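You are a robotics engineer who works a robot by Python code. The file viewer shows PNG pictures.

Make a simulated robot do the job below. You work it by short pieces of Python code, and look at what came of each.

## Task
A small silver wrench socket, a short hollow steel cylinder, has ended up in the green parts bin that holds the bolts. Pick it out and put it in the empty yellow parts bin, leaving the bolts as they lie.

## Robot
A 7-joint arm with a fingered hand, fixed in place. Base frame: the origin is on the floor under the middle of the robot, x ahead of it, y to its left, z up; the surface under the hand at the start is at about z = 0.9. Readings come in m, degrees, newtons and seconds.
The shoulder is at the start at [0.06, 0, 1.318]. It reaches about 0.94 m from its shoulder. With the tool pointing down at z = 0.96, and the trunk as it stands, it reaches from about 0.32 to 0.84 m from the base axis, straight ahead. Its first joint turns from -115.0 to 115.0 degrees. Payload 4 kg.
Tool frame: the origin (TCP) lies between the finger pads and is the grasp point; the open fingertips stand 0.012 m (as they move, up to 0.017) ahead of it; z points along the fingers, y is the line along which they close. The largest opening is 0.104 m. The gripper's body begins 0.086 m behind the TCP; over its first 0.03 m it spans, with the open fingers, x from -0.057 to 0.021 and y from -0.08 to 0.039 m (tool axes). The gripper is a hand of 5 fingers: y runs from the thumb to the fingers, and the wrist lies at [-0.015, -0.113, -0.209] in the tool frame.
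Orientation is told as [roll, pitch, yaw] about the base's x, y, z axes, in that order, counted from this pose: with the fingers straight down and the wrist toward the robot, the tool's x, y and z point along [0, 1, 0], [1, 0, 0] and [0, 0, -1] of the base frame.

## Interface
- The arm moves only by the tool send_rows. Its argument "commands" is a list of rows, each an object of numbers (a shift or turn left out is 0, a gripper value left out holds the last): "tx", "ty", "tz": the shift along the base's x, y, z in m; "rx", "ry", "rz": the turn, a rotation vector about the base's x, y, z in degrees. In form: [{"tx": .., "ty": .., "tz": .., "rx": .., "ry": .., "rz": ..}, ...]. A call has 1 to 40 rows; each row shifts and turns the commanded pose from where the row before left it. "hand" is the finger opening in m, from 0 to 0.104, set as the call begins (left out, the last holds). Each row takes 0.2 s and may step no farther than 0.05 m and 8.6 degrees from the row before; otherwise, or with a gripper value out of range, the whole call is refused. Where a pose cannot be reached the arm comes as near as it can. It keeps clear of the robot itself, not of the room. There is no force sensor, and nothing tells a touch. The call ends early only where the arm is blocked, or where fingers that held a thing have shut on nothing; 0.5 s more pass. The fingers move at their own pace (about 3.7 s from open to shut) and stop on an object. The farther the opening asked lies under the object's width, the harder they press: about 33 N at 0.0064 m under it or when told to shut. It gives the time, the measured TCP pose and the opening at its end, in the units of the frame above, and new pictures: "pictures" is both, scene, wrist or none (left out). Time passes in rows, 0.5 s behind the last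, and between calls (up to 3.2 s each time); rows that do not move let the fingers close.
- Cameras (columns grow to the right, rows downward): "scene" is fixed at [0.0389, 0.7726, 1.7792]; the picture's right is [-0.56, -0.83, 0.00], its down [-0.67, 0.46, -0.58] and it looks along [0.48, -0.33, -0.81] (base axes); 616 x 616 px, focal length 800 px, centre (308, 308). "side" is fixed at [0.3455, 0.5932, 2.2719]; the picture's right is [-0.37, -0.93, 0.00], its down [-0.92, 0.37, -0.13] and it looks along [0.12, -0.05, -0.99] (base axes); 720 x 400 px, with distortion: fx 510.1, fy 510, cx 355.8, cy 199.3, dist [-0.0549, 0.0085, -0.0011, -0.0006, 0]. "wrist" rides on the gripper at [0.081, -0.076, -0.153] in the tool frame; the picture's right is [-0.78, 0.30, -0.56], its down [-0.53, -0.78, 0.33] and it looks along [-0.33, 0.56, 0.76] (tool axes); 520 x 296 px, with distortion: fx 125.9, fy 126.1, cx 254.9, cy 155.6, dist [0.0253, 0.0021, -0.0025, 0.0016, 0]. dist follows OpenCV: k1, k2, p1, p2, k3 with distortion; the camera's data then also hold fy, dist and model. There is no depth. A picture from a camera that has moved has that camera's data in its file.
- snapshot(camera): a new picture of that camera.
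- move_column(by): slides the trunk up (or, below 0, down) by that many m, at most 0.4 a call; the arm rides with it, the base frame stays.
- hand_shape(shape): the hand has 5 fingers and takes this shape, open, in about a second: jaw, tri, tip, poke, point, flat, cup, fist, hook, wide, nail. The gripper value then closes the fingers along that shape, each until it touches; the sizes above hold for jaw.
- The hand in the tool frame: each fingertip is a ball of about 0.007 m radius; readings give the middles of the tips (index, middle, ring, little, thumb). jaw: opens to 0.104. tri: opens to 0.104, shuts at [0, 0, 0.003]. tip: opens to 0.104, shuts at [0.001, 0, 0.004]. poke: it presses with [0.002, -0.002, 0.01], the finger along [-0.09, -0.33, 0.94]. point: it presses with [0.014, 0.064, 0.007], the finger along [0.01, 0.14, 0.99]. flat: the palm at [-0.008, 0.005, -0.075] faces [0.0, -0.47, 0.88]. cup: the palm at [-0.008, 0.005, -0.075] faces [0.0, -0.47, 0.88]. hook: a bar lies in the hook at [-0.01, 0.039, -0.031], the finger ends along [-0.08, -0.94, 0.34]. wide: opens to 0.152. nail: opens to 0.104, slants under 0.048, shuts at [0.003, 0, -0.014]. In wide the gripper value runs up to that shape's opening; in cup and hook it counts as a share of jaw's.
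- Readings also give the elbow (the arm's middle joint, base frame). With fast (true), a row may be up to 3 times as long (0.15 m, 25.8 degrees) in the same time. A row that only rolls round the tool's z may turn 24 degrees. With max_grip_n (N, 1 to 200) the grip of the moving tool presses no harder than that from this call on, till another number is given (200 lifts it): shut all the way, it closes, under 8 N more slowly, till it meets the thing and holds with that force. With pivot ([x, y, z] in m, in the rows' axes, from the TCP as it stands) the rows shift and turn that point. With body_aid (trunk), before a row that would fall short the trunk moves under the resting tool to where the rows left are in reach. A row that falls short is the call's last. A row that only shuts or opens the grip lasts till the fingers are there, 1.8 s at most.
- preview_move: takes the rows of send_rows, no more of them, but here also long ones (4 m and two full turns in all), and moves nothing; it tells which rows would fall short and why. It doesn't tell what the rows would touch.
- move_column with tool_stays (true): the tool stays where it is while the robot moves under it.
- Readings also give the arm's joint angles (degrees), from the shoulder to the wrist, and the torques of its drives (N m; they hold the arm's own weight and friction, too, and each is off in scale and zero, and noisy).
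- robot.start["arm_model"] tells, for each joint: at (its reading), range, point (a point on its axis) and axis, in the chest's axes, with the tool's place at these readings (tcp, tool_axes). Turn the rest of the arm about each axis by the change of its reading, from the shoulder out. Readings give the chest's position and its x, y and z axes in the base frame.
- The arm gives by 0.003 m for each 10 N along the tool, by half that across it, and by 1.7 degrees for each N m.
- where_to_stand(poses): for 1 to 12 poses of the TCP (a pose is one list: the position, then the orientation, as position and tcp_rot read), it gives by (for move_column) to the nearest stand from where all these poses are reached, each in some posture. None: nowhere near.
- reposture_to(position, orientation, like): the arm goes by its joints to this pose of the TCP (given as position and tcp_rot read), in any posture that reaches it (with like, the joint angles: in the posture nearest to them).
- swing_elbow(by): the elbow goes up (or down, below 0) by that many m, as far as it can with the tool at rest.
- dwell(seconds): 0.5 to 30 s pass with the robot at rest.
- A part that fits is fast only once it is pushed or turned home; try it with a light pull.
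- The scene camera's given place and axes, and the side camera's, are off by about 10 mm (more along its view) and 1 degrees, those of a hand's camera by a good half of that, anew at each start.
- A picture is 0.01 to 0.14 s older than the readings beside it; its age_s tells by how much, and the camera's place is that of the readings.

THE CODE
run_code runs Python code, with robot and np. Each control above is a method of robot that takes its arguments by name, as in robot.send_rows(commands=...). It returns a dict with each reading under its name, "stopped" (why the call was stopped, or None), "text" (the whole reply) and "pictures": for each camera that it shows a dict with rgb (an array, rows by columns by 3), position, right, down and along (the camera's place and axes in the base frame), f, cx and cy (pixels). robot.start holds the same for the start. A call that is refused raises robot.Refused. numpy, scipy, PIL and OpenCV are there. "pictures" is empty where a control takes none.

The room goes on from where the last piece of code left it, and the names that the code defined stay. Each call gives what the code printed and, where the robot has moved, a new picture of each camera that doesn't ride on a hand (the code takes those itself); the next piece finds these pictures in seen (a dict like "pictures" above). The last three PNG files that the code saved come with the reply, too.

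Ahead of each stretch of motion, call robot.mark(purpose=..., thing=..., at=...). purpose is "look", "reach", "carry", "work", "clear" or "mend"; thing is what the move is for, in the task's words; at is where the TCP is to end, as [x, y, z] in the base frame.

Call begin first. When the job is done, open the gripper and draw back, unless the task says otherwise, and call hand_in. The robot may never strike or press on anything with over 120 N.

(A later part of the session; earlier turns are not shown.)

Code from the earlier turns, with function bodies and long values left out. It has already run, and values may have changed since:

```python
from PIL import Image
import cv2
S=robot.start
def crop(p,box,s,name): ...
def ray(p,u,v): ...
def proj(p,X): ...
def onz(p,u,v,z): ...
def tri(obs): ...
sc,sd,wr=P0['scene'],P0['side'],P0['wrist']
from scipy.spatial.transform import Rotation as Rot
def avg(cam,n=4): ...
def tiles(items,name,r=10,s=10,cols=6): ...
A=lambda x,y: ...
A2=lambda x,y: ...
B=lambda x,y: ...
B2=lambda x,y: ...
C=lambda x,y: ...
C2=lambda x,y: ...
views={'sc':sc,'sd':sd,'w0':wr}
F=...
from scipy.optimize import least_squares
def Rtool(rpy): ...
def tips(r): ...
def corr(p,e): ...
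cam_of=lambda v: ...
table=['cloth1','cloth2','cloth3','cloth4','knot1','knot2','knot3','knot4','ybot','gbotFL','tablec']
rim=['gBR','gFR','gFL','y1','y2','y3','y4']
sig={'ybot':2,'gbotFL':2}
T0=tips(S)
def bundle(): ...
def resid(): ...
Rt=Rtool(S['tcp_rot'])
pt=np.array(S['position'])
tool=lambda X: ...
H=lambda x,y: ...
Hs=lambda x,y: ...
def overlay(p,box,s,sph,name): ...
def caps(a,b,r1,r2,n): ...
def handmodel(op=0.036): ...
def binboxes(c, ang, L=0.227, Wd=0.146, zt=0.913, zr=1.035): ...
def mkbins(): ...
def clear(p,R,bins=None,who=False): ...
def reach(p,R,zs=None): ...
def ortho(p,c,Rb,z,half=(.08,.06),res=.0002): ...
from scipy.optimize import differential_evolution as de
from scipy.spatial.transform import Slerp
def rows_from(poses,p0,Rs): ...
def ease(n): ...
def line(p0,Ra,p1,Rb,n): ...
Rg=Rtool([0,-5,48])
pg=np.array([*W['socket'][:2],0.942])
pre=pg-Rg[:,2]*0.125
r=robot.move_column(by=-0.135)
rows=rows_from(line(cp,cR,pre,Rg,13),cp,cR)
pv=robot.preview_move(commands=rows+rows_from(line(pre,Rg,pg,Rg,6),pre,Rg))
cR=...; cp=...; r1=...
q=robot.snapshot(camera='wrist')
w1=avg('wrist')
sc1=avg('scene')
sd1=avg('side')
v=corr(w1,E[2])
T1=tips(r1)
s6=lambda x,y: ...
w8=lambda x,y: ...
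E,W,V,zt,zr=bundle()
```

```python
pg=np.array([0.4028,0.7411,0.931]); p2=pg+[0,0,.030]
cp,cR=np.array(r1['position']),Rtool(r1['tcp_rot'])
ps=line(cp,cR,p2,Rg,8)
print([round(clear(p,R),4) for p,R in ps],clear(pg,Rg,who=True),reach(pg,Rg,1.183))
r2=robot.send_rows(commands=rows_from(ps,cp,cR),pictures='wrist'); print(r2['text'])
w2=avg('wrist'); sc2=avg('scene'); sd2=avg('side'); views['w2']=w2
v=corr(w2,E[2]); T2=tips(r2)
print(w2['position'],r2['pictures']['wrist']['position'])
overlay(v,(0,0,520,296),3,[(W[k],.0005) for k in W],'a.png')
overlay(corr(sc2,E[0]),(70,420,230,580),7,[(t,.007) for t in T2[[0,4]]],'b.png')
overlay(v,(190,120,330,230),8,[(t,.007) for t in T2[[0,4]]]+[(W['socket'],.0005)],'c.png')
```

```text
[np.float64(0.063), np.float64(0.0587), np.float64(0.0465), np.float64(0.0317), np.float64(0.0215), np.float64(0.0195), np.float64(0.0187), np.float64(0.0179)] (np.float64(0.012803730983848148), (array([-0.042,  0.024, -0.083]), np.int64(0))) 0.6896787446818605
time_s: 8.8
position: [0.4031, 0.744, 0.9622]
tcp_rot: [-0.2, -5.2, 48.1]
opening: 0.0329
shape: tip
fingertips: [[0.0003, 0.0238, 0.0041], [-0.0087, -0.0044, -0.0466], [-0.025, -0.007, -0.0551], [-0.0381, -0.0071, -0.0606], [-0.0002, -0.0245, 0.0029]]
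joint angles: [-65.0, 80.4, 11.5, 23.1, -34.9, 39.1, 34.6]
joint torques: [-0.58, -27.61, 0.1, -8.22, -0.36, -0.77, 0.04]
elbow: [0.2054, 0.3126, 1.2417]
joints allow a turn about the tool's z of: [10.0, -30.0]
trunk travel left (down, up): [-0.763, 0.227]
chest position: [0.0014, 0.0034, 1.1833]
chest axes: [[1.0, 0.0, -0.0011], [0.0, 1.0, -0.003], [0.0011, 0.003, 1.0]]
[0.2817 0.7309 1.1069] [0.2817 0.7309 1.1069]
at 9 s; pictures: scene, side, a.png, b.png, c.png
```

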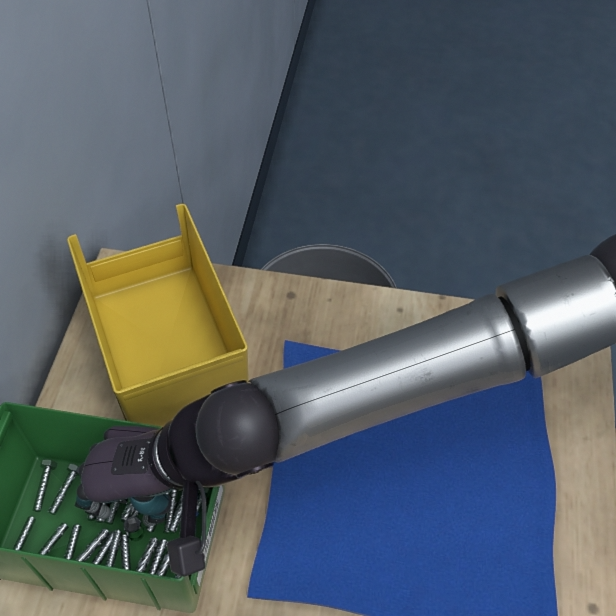

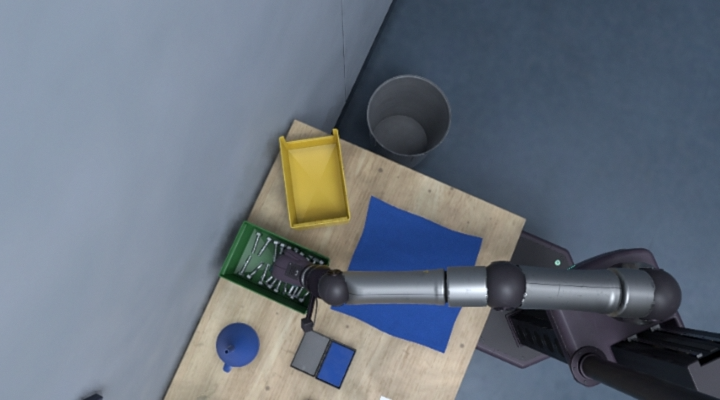

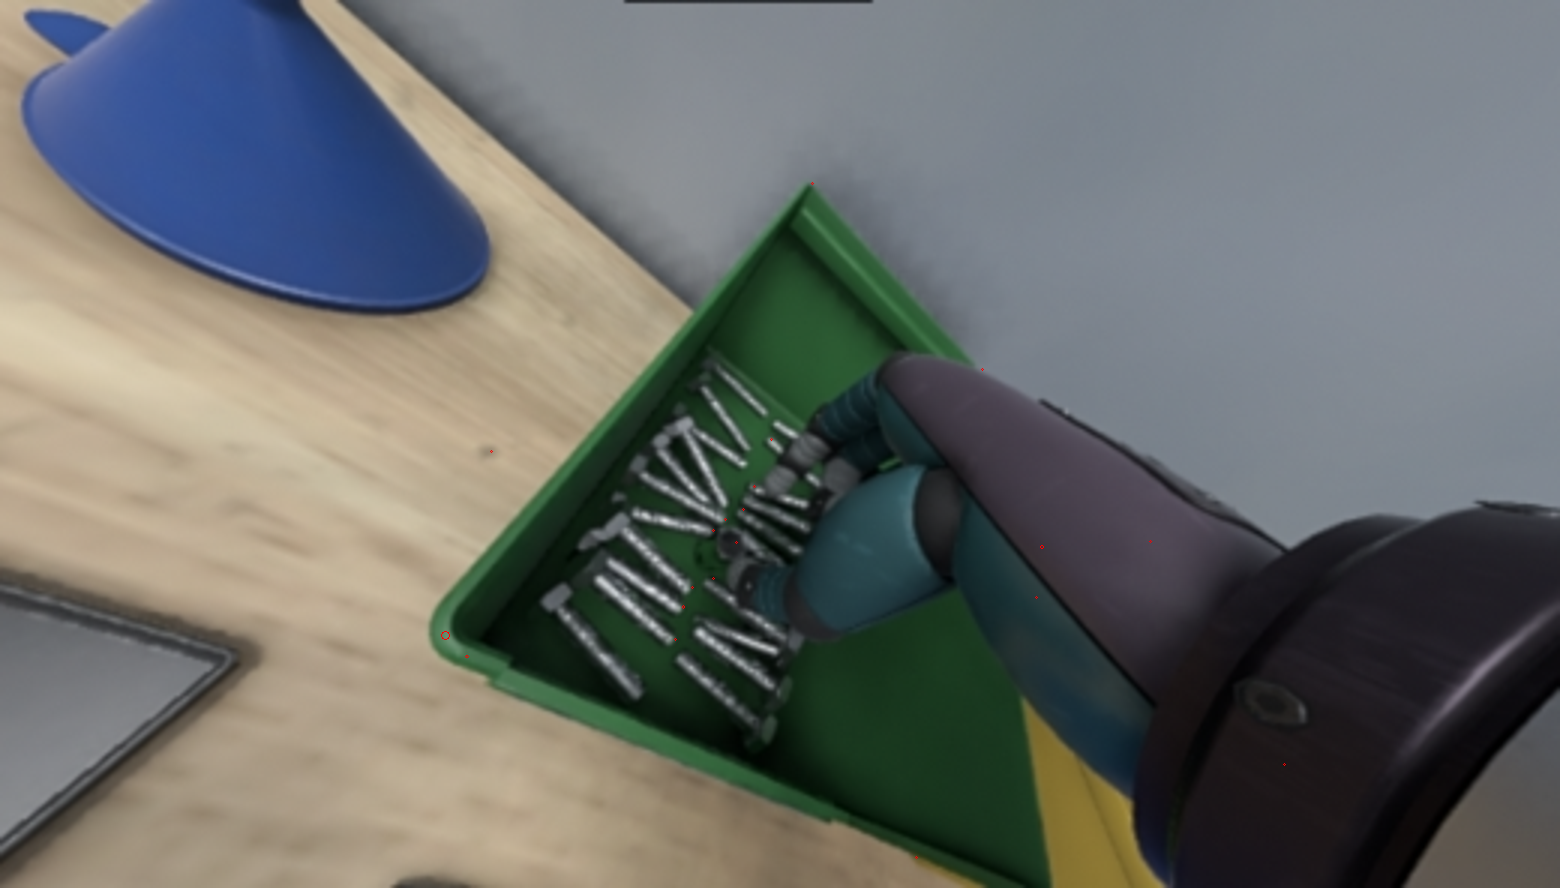

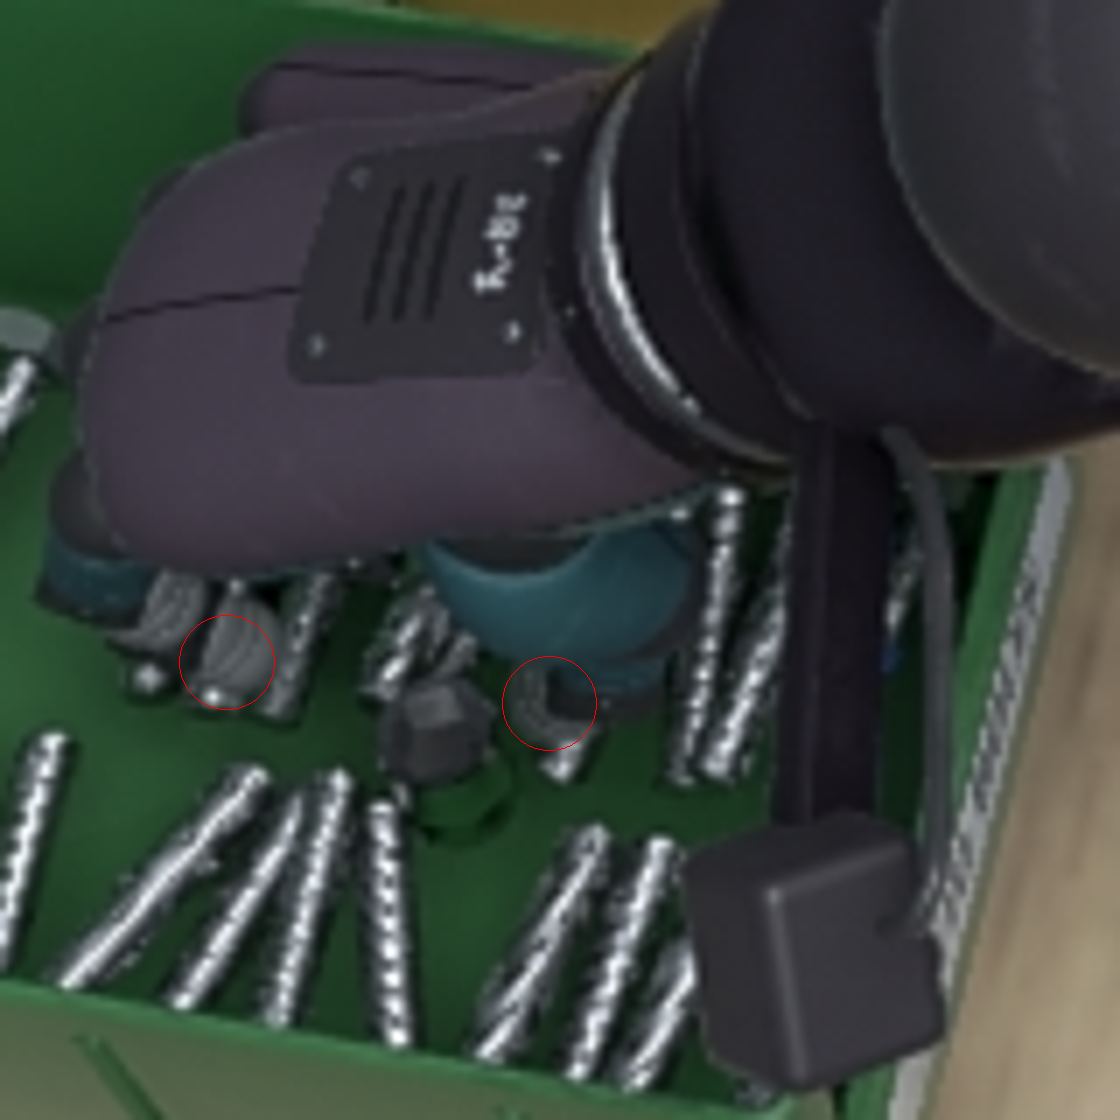

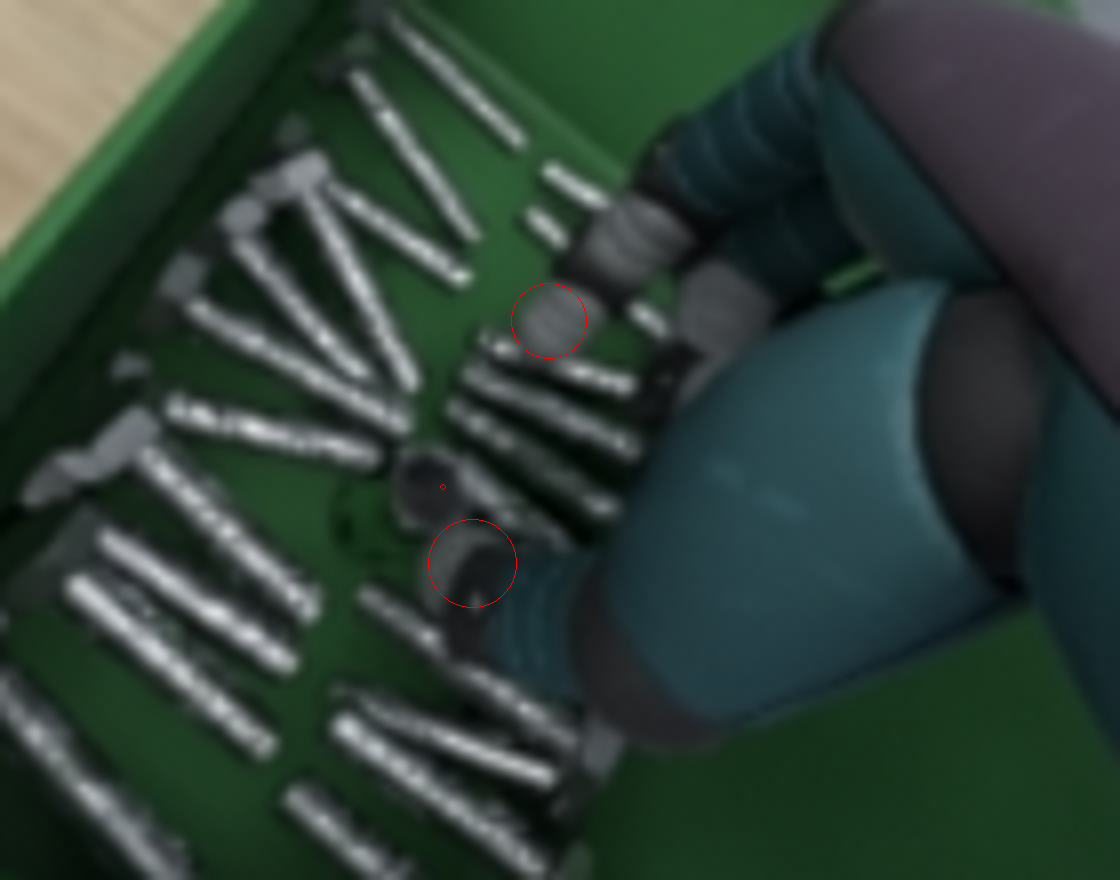

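```python
w8b=lambda x,y:('w2',190+x/8-.5,120+y/8-.5)
for k,uv in dict(socket=(430,487),bt1=(366,597),bt2=(453,406),bt3=(313,610),bt4=(291,664),bt5=(268,748),bt6=(405,423),bt7=(375,459),bt8=(531,213),bt9=(485,341)).items():
    F[k].append(w8b(*uv))
F['knot5'].append(('w2',486/3-.5,452/3-.5)); F['gBL'].append(('w2',810/3-.5,185/3-.5))
F['bt10']=[s6(92,932),w8(332,341),w8b(476,237)]
F['bt11']=[s6(166,935),w8(315,374),w8b(465,279)]
F['bt12']=[s6(339,966),w8(270,459),w8b(414,384)]
for i in range(10,13): sig['bt%d'%i]=1.
sig['gFL']=1.2
s7=lambda x,y:('sc',70+x/7-.5,420+y/7-.5); s4=lambda x,y:('sc',440+x/4-.5,190+y/4-.5)
ST=[S,r1,r2]
tipobs=[(0,0,s4(117,407),2.5),(0,4,s4(566,795),3),(0,0,B2(626,345),1.5),(1,0,s6(289,641),.7),(1,4,s6(586,683),.7),(1,0,w8(550,328),.6),(1,4,w8(464,568),.6),(2,0,s7(236,658),.7),(2,4,s7(553,703),.7)]
HF={'scr1':[(0,s4(504,197)),(1,s6(346,298)),(2,s7(317,345))],'scr2':[(0,s4(649,243)),(1,s6(537,278)),(2,s7(513,330))],'scr3':[(0,s4(604,138)),(1,s6(392,146)),(2,s7(360,179))]}
camT=(Rt.T@(wr['position']-pt), Rt.T@np.array([wr['right'],wr['down'],wr['along']]).T)
print(camT[0],[Rtool(r['tcp_rot']).T@(w['position']-r['position']) for r,w in ((r1,w1),(r2,w2))])
def bundle2(sp=.0012,sw=.6,verbose=True):
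    names=list(F); X0=np.array([W[k] if k in W else tri([(corr(views[o[0]],E[cam_of(o[0])]),o[1],o[2]) for o in F[k]])[0] for k in names]); n=len(ST)
    def unpack(x):
        Ee=x[:18].reshape(3,6); D=x[20:20+6*n].reshape(n,6); Hh=x[20+6*n:29+6*n].reshape(3,3); X=x[29+6*n:].reshape(-1,3)
        Vv={k:corr(p,Ee[cam_of(k)]) for k,p in views.items()}; TP=[]
        for i,r in enumerate(ST):
            dR=Rot.from_rotvec(D[i,3:]).as_matrix(); p=np.array(r['position']); TP.append((p+D[i,:3],dR@Rtool(r['tcp_rot'])))
            v=Vv['w%d'%i]; v['position']=p+D[i,:3]+dR@(v['position']-p)
            for a in ('right','down','along'): v[a]=dR@v[a]
        return Ee,D,Hh,X,Vv,TP
    def res(x):
        Ee,D,Hh,X,Vv,TP=unpack(x); zt,zr=x[18:20]; r=[]
        for i,s in enumerate((1,1,sw)):
            r+=list(Ee[i,:3]/(np.array([.008,.008,.015])*s))+list(Ee[i,3:]/np.radians(.8*s))
        r+=list(D[:,:3].ravel()/sp)+list(D[:,3:].ravel()/np.radians(.2))
        r+=list((TP[2][0]-TP[1][0]-(p2-r1['position']))/.0015)
        for k,Xk in zip(names,X):
            for o in F[k]: r+=list((proj(Vv[o[0]],Xk)[0]-o[1:3])/(sig.get(k,.6)*.7))
            if k in table: r.append((Xk[2]-zt-(0.0015 if 'cloth' in k else 0))/.001)
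            if k in rim: r.append((Xk[2]-zr)/.001)
        for h,os in zip(Hh,HF.values()):
            for i,o in os: r+=list((proj(Vv[o[0]],TP[i][0]+TP[i][1]@h)[0]-o[1:3])/.4)
        for i,j,o,s in tipobs: r+=list((proj(Vv[o[0]],TP[i][0]+TP[i][1]@ST[i]['fingertips'][j])[0]-o[1:3])/s)
        return np.array(r)
    o=least_squares(res,np.r_[E.ravel(),zt,zr,np.zeros(6*n),[0,0,-.115,0,-.03,-.13,-.025,0,-.115],X0.ravel()],x_scale=.01,loss='soft_l1',f_scale=2)
    Ee,D,Hh,X,Vv,TP=unpack(o.x); Cv=np.linalg.inv(o.jac.T@o.jac); Wn=dict(zip(names,X))
    J=np.zeros((3,len(o.x))); J[:,29+6*n:32+6*n]=np.eye(3); J[:,14+6*n:17+6*n]=-np.eye(3)
    print('cost',o.cost,len(o.fun)-len(o.x),'table/rim',o.x[18:20],'socket',Wn['socket'],'rel',Wn['socket']-TP[-1][0],np.sqrt(np.diag(J@Cv@J.T)))
    if verbose:
        print(Ee[:,:3]*1000,np.degrees(Ee[:,3:]),D[:,:3]*1000,np.degrees(D[:,3:]),o.fun[-2*len(tipobs):]); print({k:round(v[2],4) for k,v in Wn.items() if k.startswith('bt')})
    return Ee,Wn,Vv,o.x[18],o.x[19],TP
_=bundle2(.0005,.6,False);_=bundle2(.002,1.,False)
E,W,V,zt,zr,TP=bundle2()
```

```text
[ 0.0794 -0.0784 -0.1524] [array([ 0.0811, -0.0758, -0.1533]), array([ 0.0811, -0.0773, -0.1526])]
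cost 41.65265689548501 149 table/rim [0.8985 1.0222] socket [0.4057 0.7417 0.9273] rel [ 0.0024 -0.0021 -0.0348] [0.0016 0.0005 0.003 ]
cost 37.96294708563007 149 table/rim [0.8971 1.0213] socket [0.4059 0.7424 0.9261] rel [ 0.0028 -0.0021 -0.0356] [0.0016 0.0005 0.003 ]
cost 40.913884064298955 149 table/rim [0.8982 1.0221] socket [0.4056 0.742  0.9271] rel [ 0.0024 -0.0021 -0.0348] [0.0016 0.0005 0.003 ]
[[ 2.9848  0.9668 18.2514]
 [ 3.5786 -3.8215 -4.3058]
 [ 1.3335 10.7286 18.6903]] [[-0.2104  0.477   0.5558]
 [ 0.593   0.338  -0.6035]
 [-0.1225 -0.2143  0.3231]] [[ 0.1141 -0.61    0.2776]
 [-0.2842  0.7356  0.0386]
 [ 0.1276  0.0675 -0.2599]] [[ 0.0042 -0.0674 -0.0029]
 [-0.1523  0.2172 -0.0752]
 [ 0.1494 -0.1024  0.0033]] [ 0.4492 -0.6916 -0.7879 -0.2676 -0.1107  1.5365 -1.4723  0.269   0.7884
 -0.4747 -1.2666  0.0316 -0.1873  1.9962 -0.837  -0.0449  0.1536 -0.5935]
{'bt1': np.float64(0.8995), 'bt2': np.float64(0.909), 'bt3': np.float64(0.9048), 'bt4': np.float64(0.9054), 'bt5': np.float64(0.9063), 'bt6': np.float64(0.9153), 'bt7': np.float64(0.9052), 'bt8': np.float64(0.9065), 'bt9': np.float64(0.9073), 'bt10': np.float64(0.9062), 'bt11': np.float64(0.9067), 'bt12': np.float64(0.9047)}
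at 9 s; pictures: none, as the robot has not moved
```

```python
# plate plane from screws
Hh=[]
for os in HF.values():
    A_=np.zeros((3,3));b_=np.zeros(3)
    for i,o in os:
        oo,rr=ray(V[o[0]],o[1],o[2]); oo=TP[i][1].T@(oo-TP[i][0]); rr=TP[i][1].T@rr
        M=np.eye(3)-np.outer(rr,rr);A_+=M;b_+=M@oo
    Hh.append(np.linalg.solve(A_,b_))
Hh=np.array(Hh);print(Hh)
e1=Hh[1]-Hh[0];e1/=np.linalg.norm(e1);e2=Hh[2]-Hh[0];e2-=e1*(e1@e2);e2/=np.linalg.norm(e2);c0=(Hh[1]+Hh[2])/2
def plate(rgb,v,i):
    a=np.arange(-.05,.05,.00025);AA,BB=np.meshgrid(a,-a)
    X=(c0+AA.reshape(-1,1)*e1+BB.reshape(-1,1)*e2)@TP[i][1].T+TP[i][0]
    uv=proj(v,X).astype(np.float32).reshape(*AA.shape,2)
    im=cv2.remap(rgb,uv[...,0],uv[...,1],cv2.INTER_CUBIC)
    return np.clip(im*2.,0,255).astype(np.uint8)
rowsI=[[plate(p['rgb'],V[k],i) for i,p in enumerate(ps)] for k,ps in (('sc',(sc,sc1,sc2)),('sd',(sd,sd1,sd2)))]
ref=cv2.GaussianBlur(rowsI[0][1].astype(np.float32),(0,0),6)
for k,rw in zip(('sc','sd'),rowsI):
  for i,im in enumerate(rw):
    m=cv2.matchTemplate(im.astype(np.float32)[90:310,70:310],ref[120:280,100:280],cv2.TM_CCOEFF_NORMED)
    _,mx,_,l=cv2.minMaxLoc(m); print(k,i,mx,(np.array(l)-30)*.25)
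Image.fromarray(np.vstack([np.hstack(r_) for r_ in rowsI])).save('a.png')
```

```text
[[-0.0032 -0.0002 -0.1133]
 [-0.0031 -0.0276 -0.1283]
 [-0.0277  0.0001 -0.1122]]
sc 0 0.6119949817657471 [-1.75 -1.  ]
sc 1 0.8592448830604553 [0. 0.]
sc 2 0.8433626890182495 [0.   0.25]
sd 0 0.8944498896598816 [-1.5   0.75]
sd 1 0.8684819936752319 [-1.  2.]
sd 2 0.8529520034790039 [-0.75  1.5 ]
at 9 s; pictures: a.png
```

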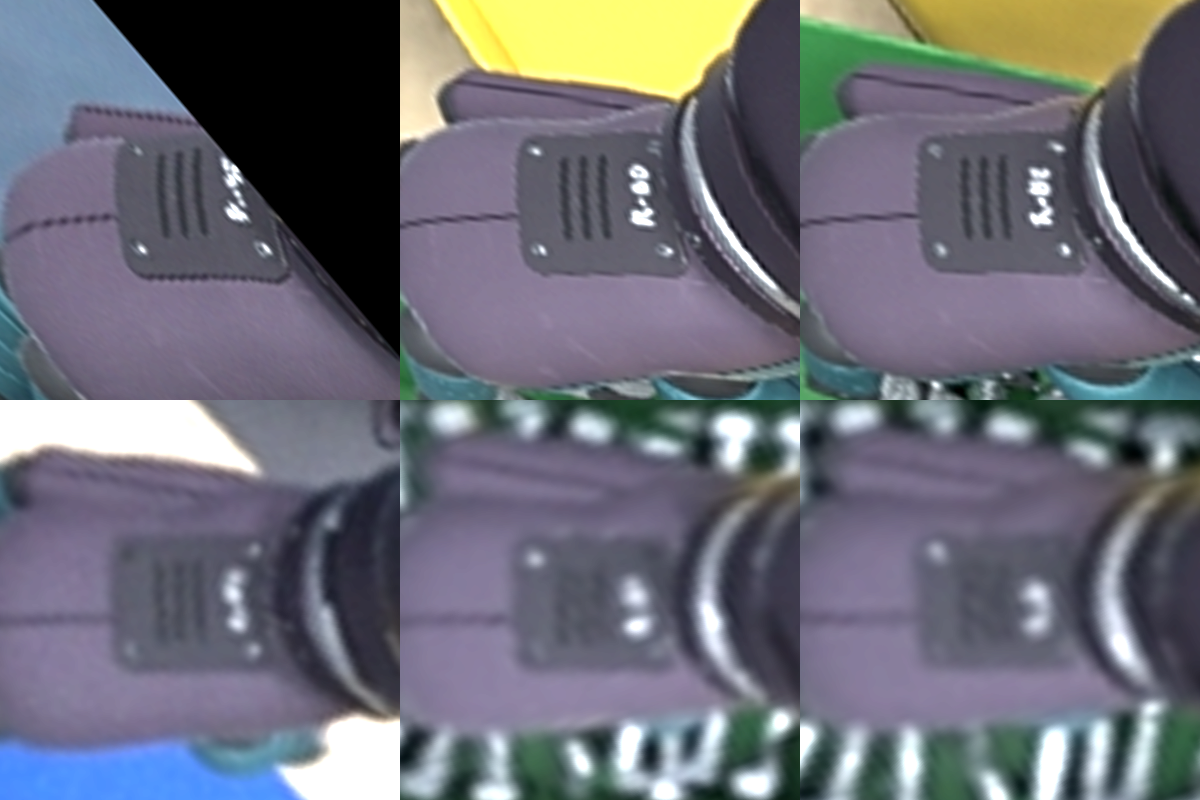

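```python
def pl(i,x,y):
    X=TP[i][1]@(c0+(-.05+(x-.5)*.00025)*e1+(.05-(y-.5)*.00025)*e2)+TP[i][0]; return (i,('sd',*proj(V['sd'],X)[0]))
HF['scr3']+=[pl(0,131,152),pl(1,135,158),pl(2,136,152)]
HF['scr1']+=[pl(0,131,250),pl(1,135,256),pl(2,136,252)]
HF['scr2']+=[pl(0,253,250)]
E,W,V,zt,zr,TP=bundle2(); G,Y=mkbins()
pg=W['socket']+[0,0,-0.0068]-Rg@[0,-0.0003,0.0035]
print(pg,pg-TP[2][0],clear(pg,Rg,who=True),reach(pg,Rg,1.183))
print(robot.preview_move(commands=rows_from(line(TP[2][0],Rg,pg,Rg,6),TP[2][0],Rg))['text'])
```

```text
cost 45.38760615560459 163 table/rim [0.8979 1.0217] socket [0.4059 0.7419 0.9266] rel [ 0.0027 -0.0022 -0.0353] [0.0015 0.0005 0.0029]
[[ 0.9334  1.6255 17.3948]
 [ 5.2998 -0.7831 -6.1379]
 [ 1.3785 10.8755 18.7806]] [[-0.1503  0.6101  0.5228]
 [ 0.7411  0.2847 -0.5334]
 [-0.125  -0.2165  0.3398]] [[ 0.1983 -0.8073 -0.0163]
 [-0.3676  0.9147  0.3279]
 [ 0.1864  0.0525 -0.2509]] [[ 0.0292 -0.059  -0.006 ]
 [-0.1913  0.1893 -0.0837]
 [ 0.1742 -0.1055  0.0081]] [ 0.5981 -0.6146 -0.7235 -0.2928 -0.3362  1.2486 -1.3289  0.255   0.9666
 -0.4811 -1.3071 -0.1426 -0.2312  1.8268 -0.8312 -0.0633  0.1738 -0.6104]
{'bt1': np.float64(0.8996), 'bt2': np.float64(0.9092), 'bt3': np.float64(0.905), 'bt4': np.float64(0.9055), 'bt5': np.float64(0.9062), 'bt6': np.float64(0.9154), 'bt7': np.float64(0.9054), 'bt8': np.float64(0.9067), 'bt9': np.float64(0.9075), 'bt10': np.float64(0.9064), 'bt11': np.float64(0.9068), 'bt12': np.float64(0.9048)}
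[0.4258 0.7622 1.0217] -134.87190187620232 [0.599  0.5937 1.0218] -12.937257051982854 0.234160771684805 0.148133822644121
[0.4059 0.7419 0.9234] [ 0.0026 -0.0022 -0.0386] (np.float64(0.012717214737592214), (array([-0.042,  0.024, -0.083]), np.int64(0))) 0.6922397512024124
every row is in reach
fingertips at the last pose, as now bent (base frame): [[0.422, 0.758, 0.921], [0.407, 0.728, 0.97], [0.417, 0.715, 0.977], [0.424, 0.706, 0.983], [0.39, 0.722, 0.918]]
at 9 s; pictures: scene, side
```

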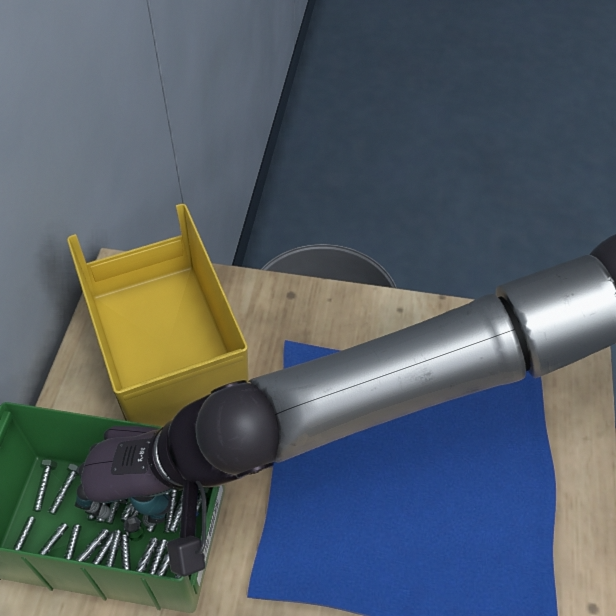

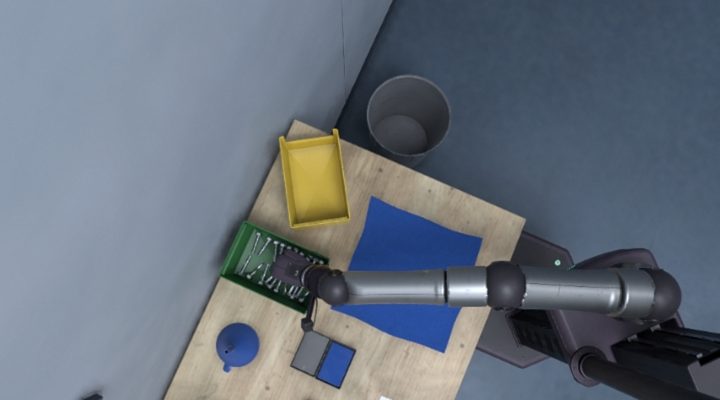

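```python
pg=np.array([0.4057,0.7419,0.9243])
robot.mark(purpose='reach',thing='silver wrench socket',at=[float(v) for v in pg])
r3=robot.send_rows(commands=rows_from(line(TP[2][0],Rg,pg,Rg,6),TP[2][0],Rg),pictures='wrist'); print(r3['text'])
w3=avg('wrist'); sc3=avg('scene'); sd3=avg('side')
v=corr(w3,E[2]); T3=tips(r3)
def br(p,g=.65):
    q=dict(p); q['rgb']=(255*(p['rgb']/255.)**g).astype(np.uint8); return q
overlay(br(corr(sc3,E[0])),(85,480,185,570),11,[(t,.007) for t in T3[[0,4]]]+[(W['socket'],.0005)],'b.png')
overlay(br(v),(210,130,300,215),12,[(t,.007) for t in T3[[0,4]]]+[(W['socket'],.0005)],'c.png')
```

```text
time_s: 10.4
position: [0.4064, 0.7411, 0.9233]
tcp_rot: [-0.3, -5.2, 48.1]
opening: 0.0328
shape: tip
fingertips: [[0.0003, 0.0238, 0.0041], [-0.0087, -0.0044, -0.0466], [-0.025, -0.007, -0.0551], [-0.0381, -0.0071, -0.0606], [-0.0002, -0.0245, 0.0029]]
joint angles: [-65.0, 84.3, 10.7, 21.7, -35.1, 36.6, 35.4]
joint torques: [0.25, -27.59, 0.77, -8.72, -0.22, -0.69, 0.03]
elbow: [0.2053, 0.3152, 1.2149]
joints allow a turn about the tool's z of: [10.0, -30.0]
trunk travel left (down, up): [-0.763, 0.227]
chest position: [0.0014, 0.0034, 1.1833]
chest axes: [[1.0, 0.0, -0.001], [0.0, 1.0, -0.0031], [0.001, 0.0031, 1.0]]
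at 10 s; pictures: scene, side, b.png, c.png
```

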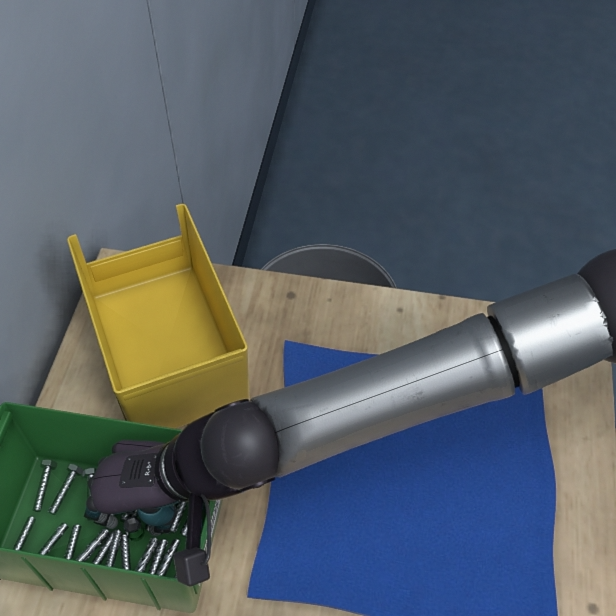

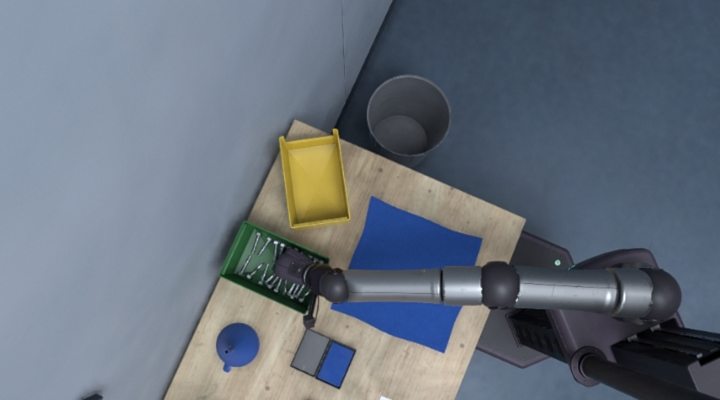

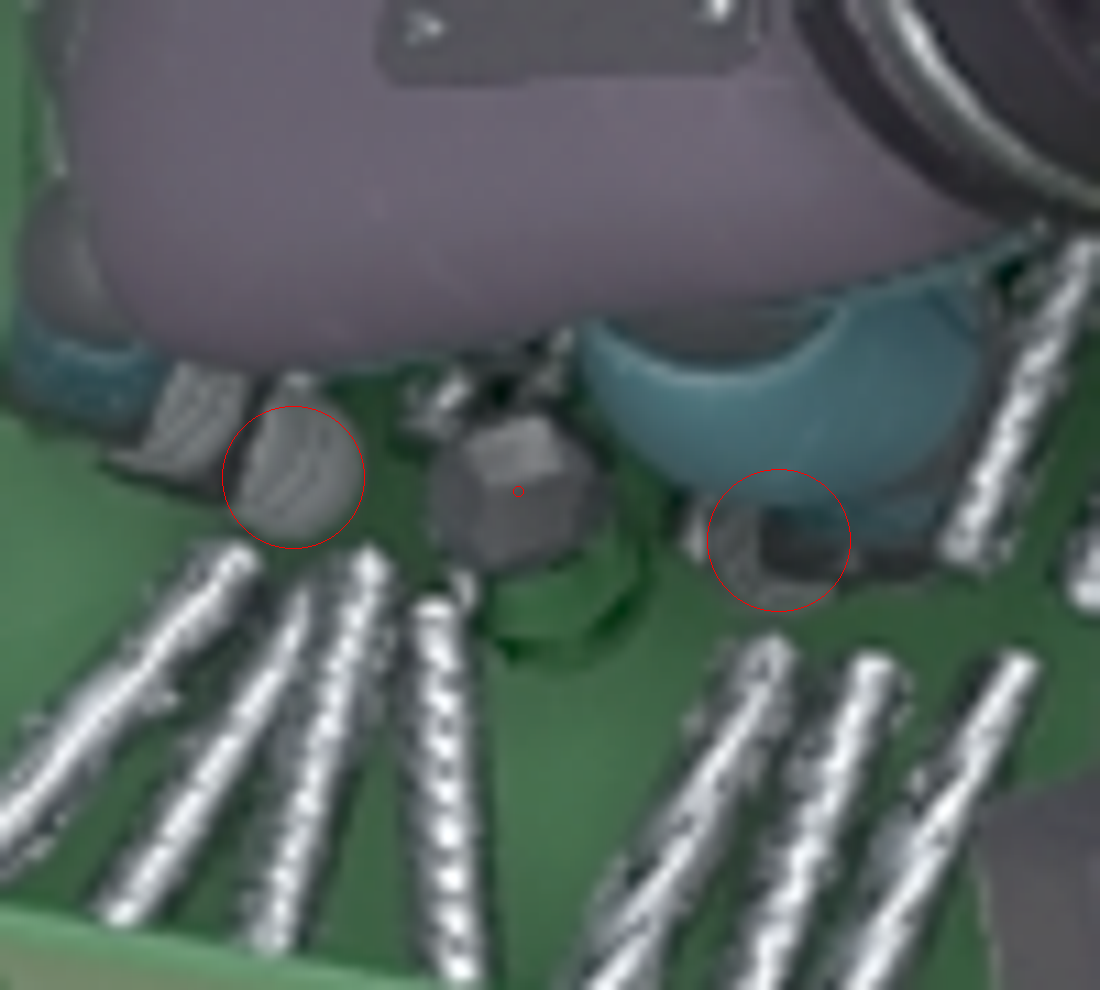

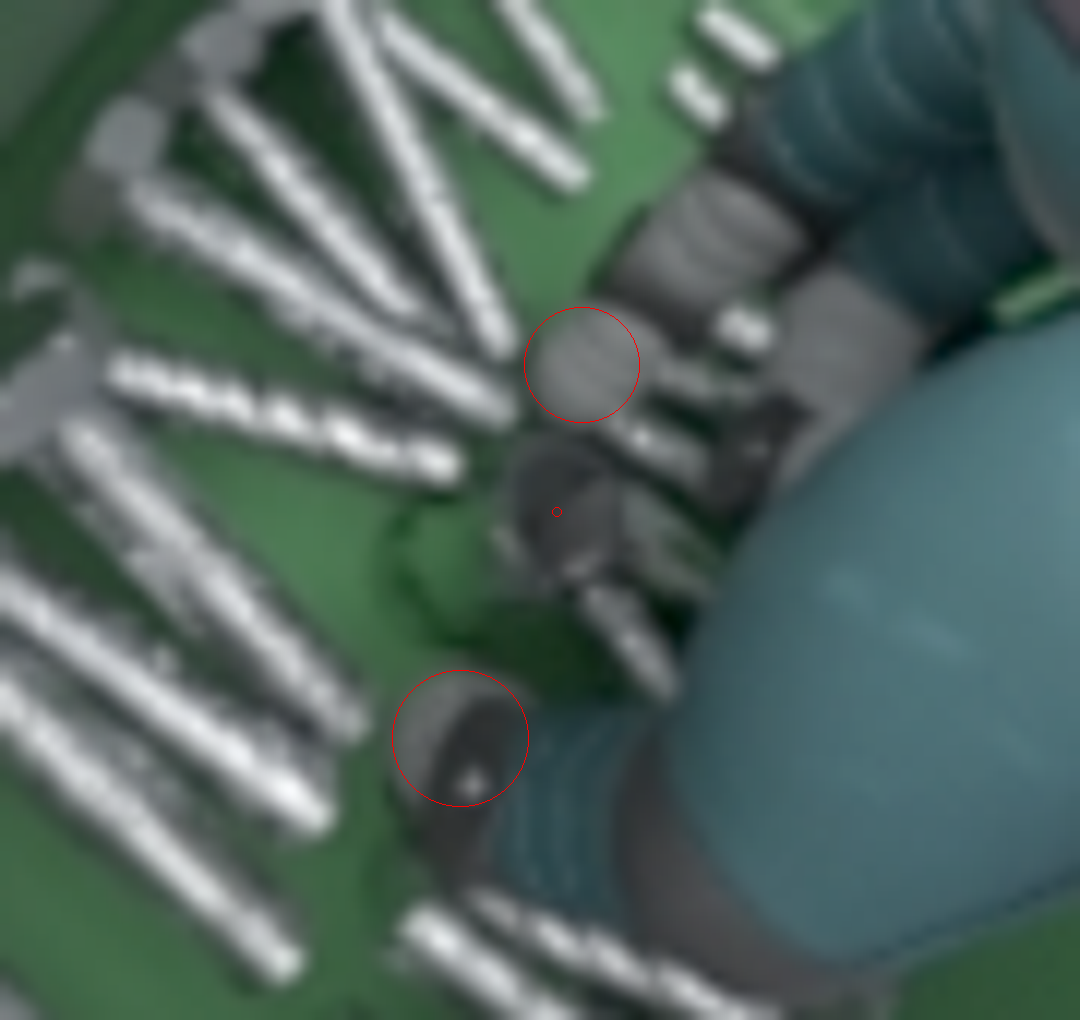

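```python
r4=robot.send_rows(commands=[dict(tx=0,ty=0,tz=0)],hand=0.0,max_grip_n=8,pictures='wrist'); print(r4['text'])
w4=avg('wrist'); sc4=avg('scene')
v=corr(w4,E[2]); T4=tips(r4)
overlay(br(corr(sc4,E[0])),(85,480,185,570),11,[(t,.007) for t in T4[[0,4]]]+[(W['socket'],.0005)],'b.png')
overlay(br(v),(210,130,300,215),12,[(t,.007) for t in T4[[0,4]]]+[(W['socket'],.0005)],'c.png')
```

```text
time_s: 12.2
position: [0.4065, 0.7412, 0.9234]
tcp_rot: [-0.2, -5.2, 48.1]
opening: 0.0135
shape: tip
fingertips: [[0.0012, 0.0127, 0.0035], [-0.0097, -0.0031, -0.0527], [-0.0246, -0.0073, -0.0611], [-0.0362, -0.0089, -0.0667], [-0.0005, -0.0139, 0.003]]
joint angles: [-65.0, 84.2, 10.7, 21.7, -35.1, 36.6, 35.4]
joint torques: [-0.39, -28.5, 0.62, -8.51, -0.2, -0.8, 0.01]
elbow: [0.2053, 0.3152, 1.2149]
joints allow a turn about the tool's z of: [10.0, -30.0]
trunk travel left (down, up): [-0.763, 0.227]
chest position: [0.0015, 0.0034, 1.1833]
chest axes: [[1.0, 0.0, -0.0011], [0.0, 1.0, -0.0031], [0.0011, 0.0031, 1.0]]
at 12 s; pictures: scene, side, b.png, c.png
```

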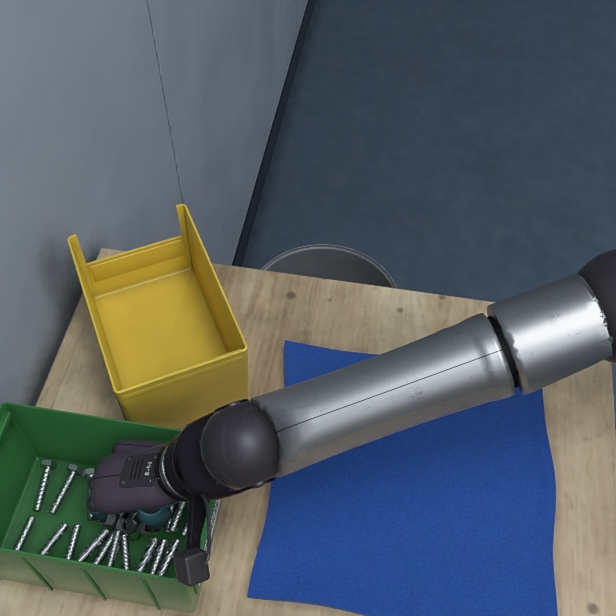

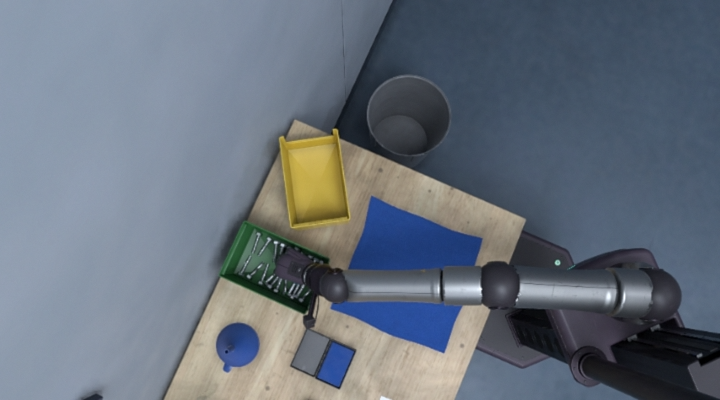

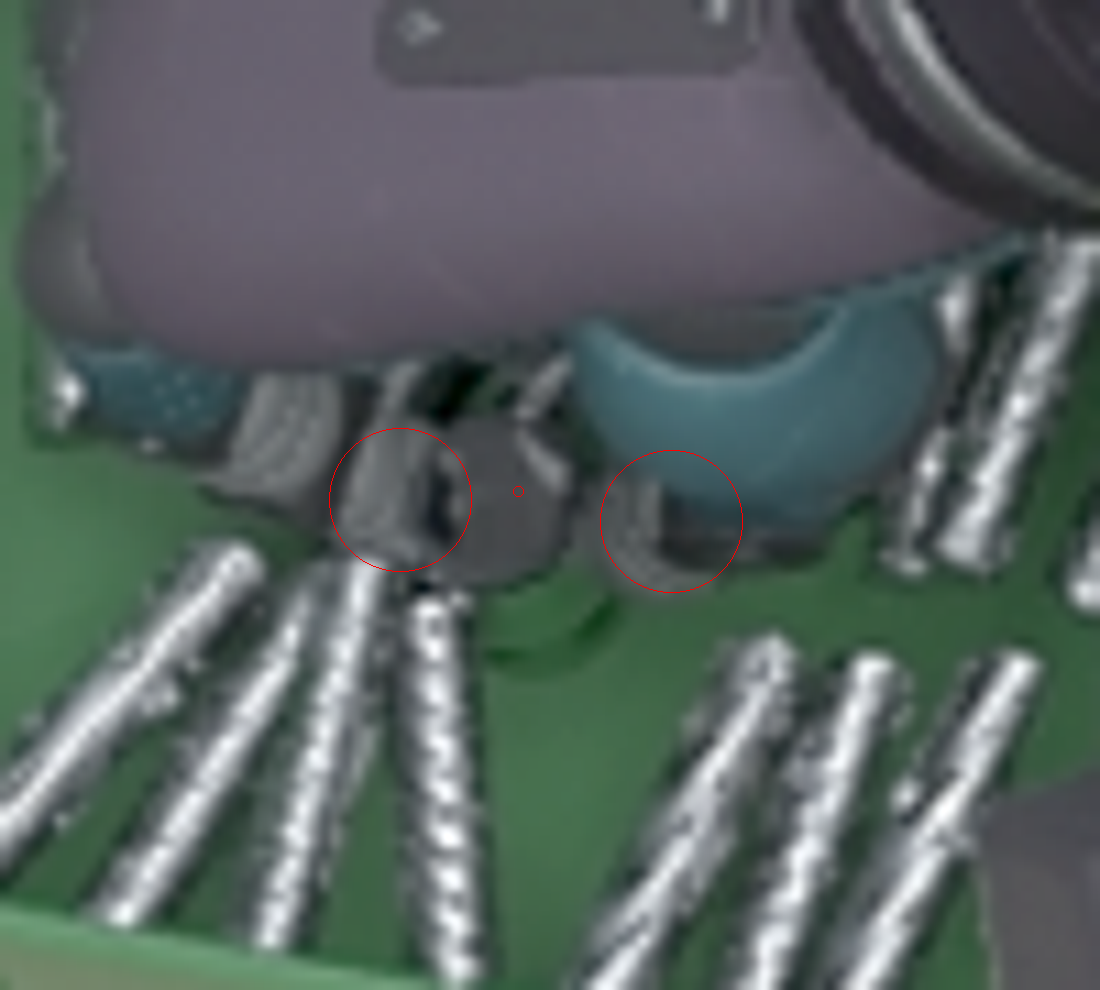

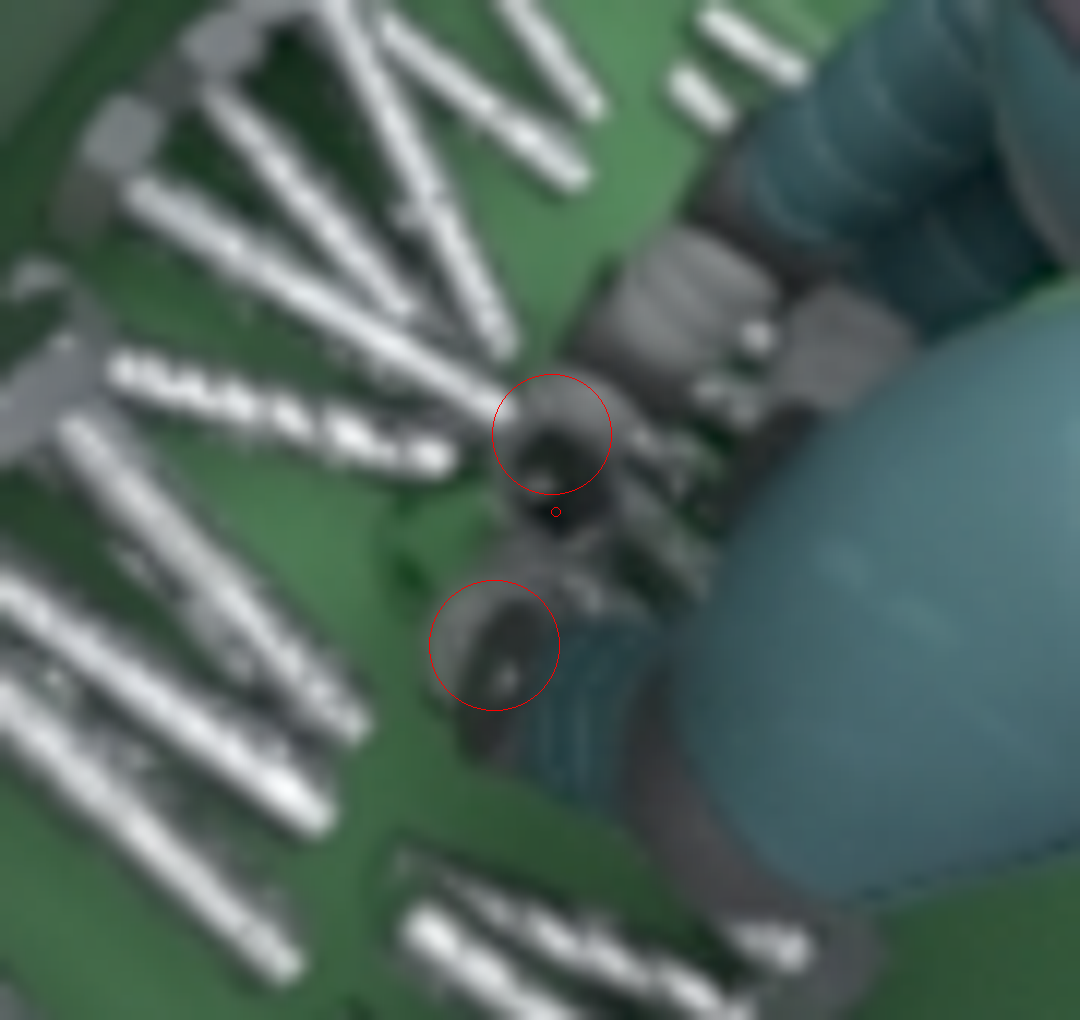

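```python
HC,HR=handmodel(0.03)
for lim,pb in ((.69,(-5.01,-5)),(.69,(-3.01,-3)),(.69,(-1.01,-1)),(.692,(-3.01,-3))):
    def f(x):
        R=Rtool(x[2:]);p=Y[0]+Y[1]@[x[0],x[1],.924]
        return -clear(p,R,[Y])+5*max(0,reach(p,R,1.183)-lim)
    o=de(f,[(-.07,.07),(-.04,.04),(-.01,.01),pb,(0,50)],seed=0,maxiter=80,tol=1e-3,polish=False)
    p=Y[0]+Y[1]@[o.x[0],o.x[1],.924]
    print(lim,o.x,-o.fun,p,clear(p,Rtool(o.x[2:]),who=True))
# check hand model against pictures
Rr=Rtool(r1['tcp_rot']); sph=[(TP[1][0]+Rr@c,r_) for c,r_ in zip(HC,HR)]
overlay(br(corr(sc1,E[0])),(40,290,320,550),4,sph,'a.png')
overlay(br(corr(sd1,E[1])),(250,230,380,350),8,sph,'b.png')
```

```text
0.69 [-0.0206  0.0185  0.0052 -5.0005 21.8738] 0.01312272515553057 [0.583  0.6163 0.924 ] (np.float64(0.01312272515553057), (array([-0.015, -0.056, -0.133]), np.int64(1)))
0.69 [-0.0267  0.0164 -0.0076 -3.0082 23.316 ] 0.013609189664247583 [0.5766 0.6157 0.924 ] (np.float64(0.013609189664247583), (array([ 0.008,  0.042, -0.04 ]), np.int64(0)))
0.69 [-0.0332  0.0144 -0.0039 -1.0093 25.0891] 0.013940058463403973 [0.5698 0.6152 0.924 ] (np.float64(0.013940058463403973), (array([-0.015, -0.047, -0.121]), np.int64(1)))
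0.692 [-0.0246  0.0164 -0.0056 -3.0044 21.9472] 0.014317900202554877 [0.5786 0.6152 0.924 ] (np.float64(0.014317900202554877), (array([-0.015, -0.047, -0.121]), np.int64(1)))
at 12 s; pictures: a.png, b.png
```

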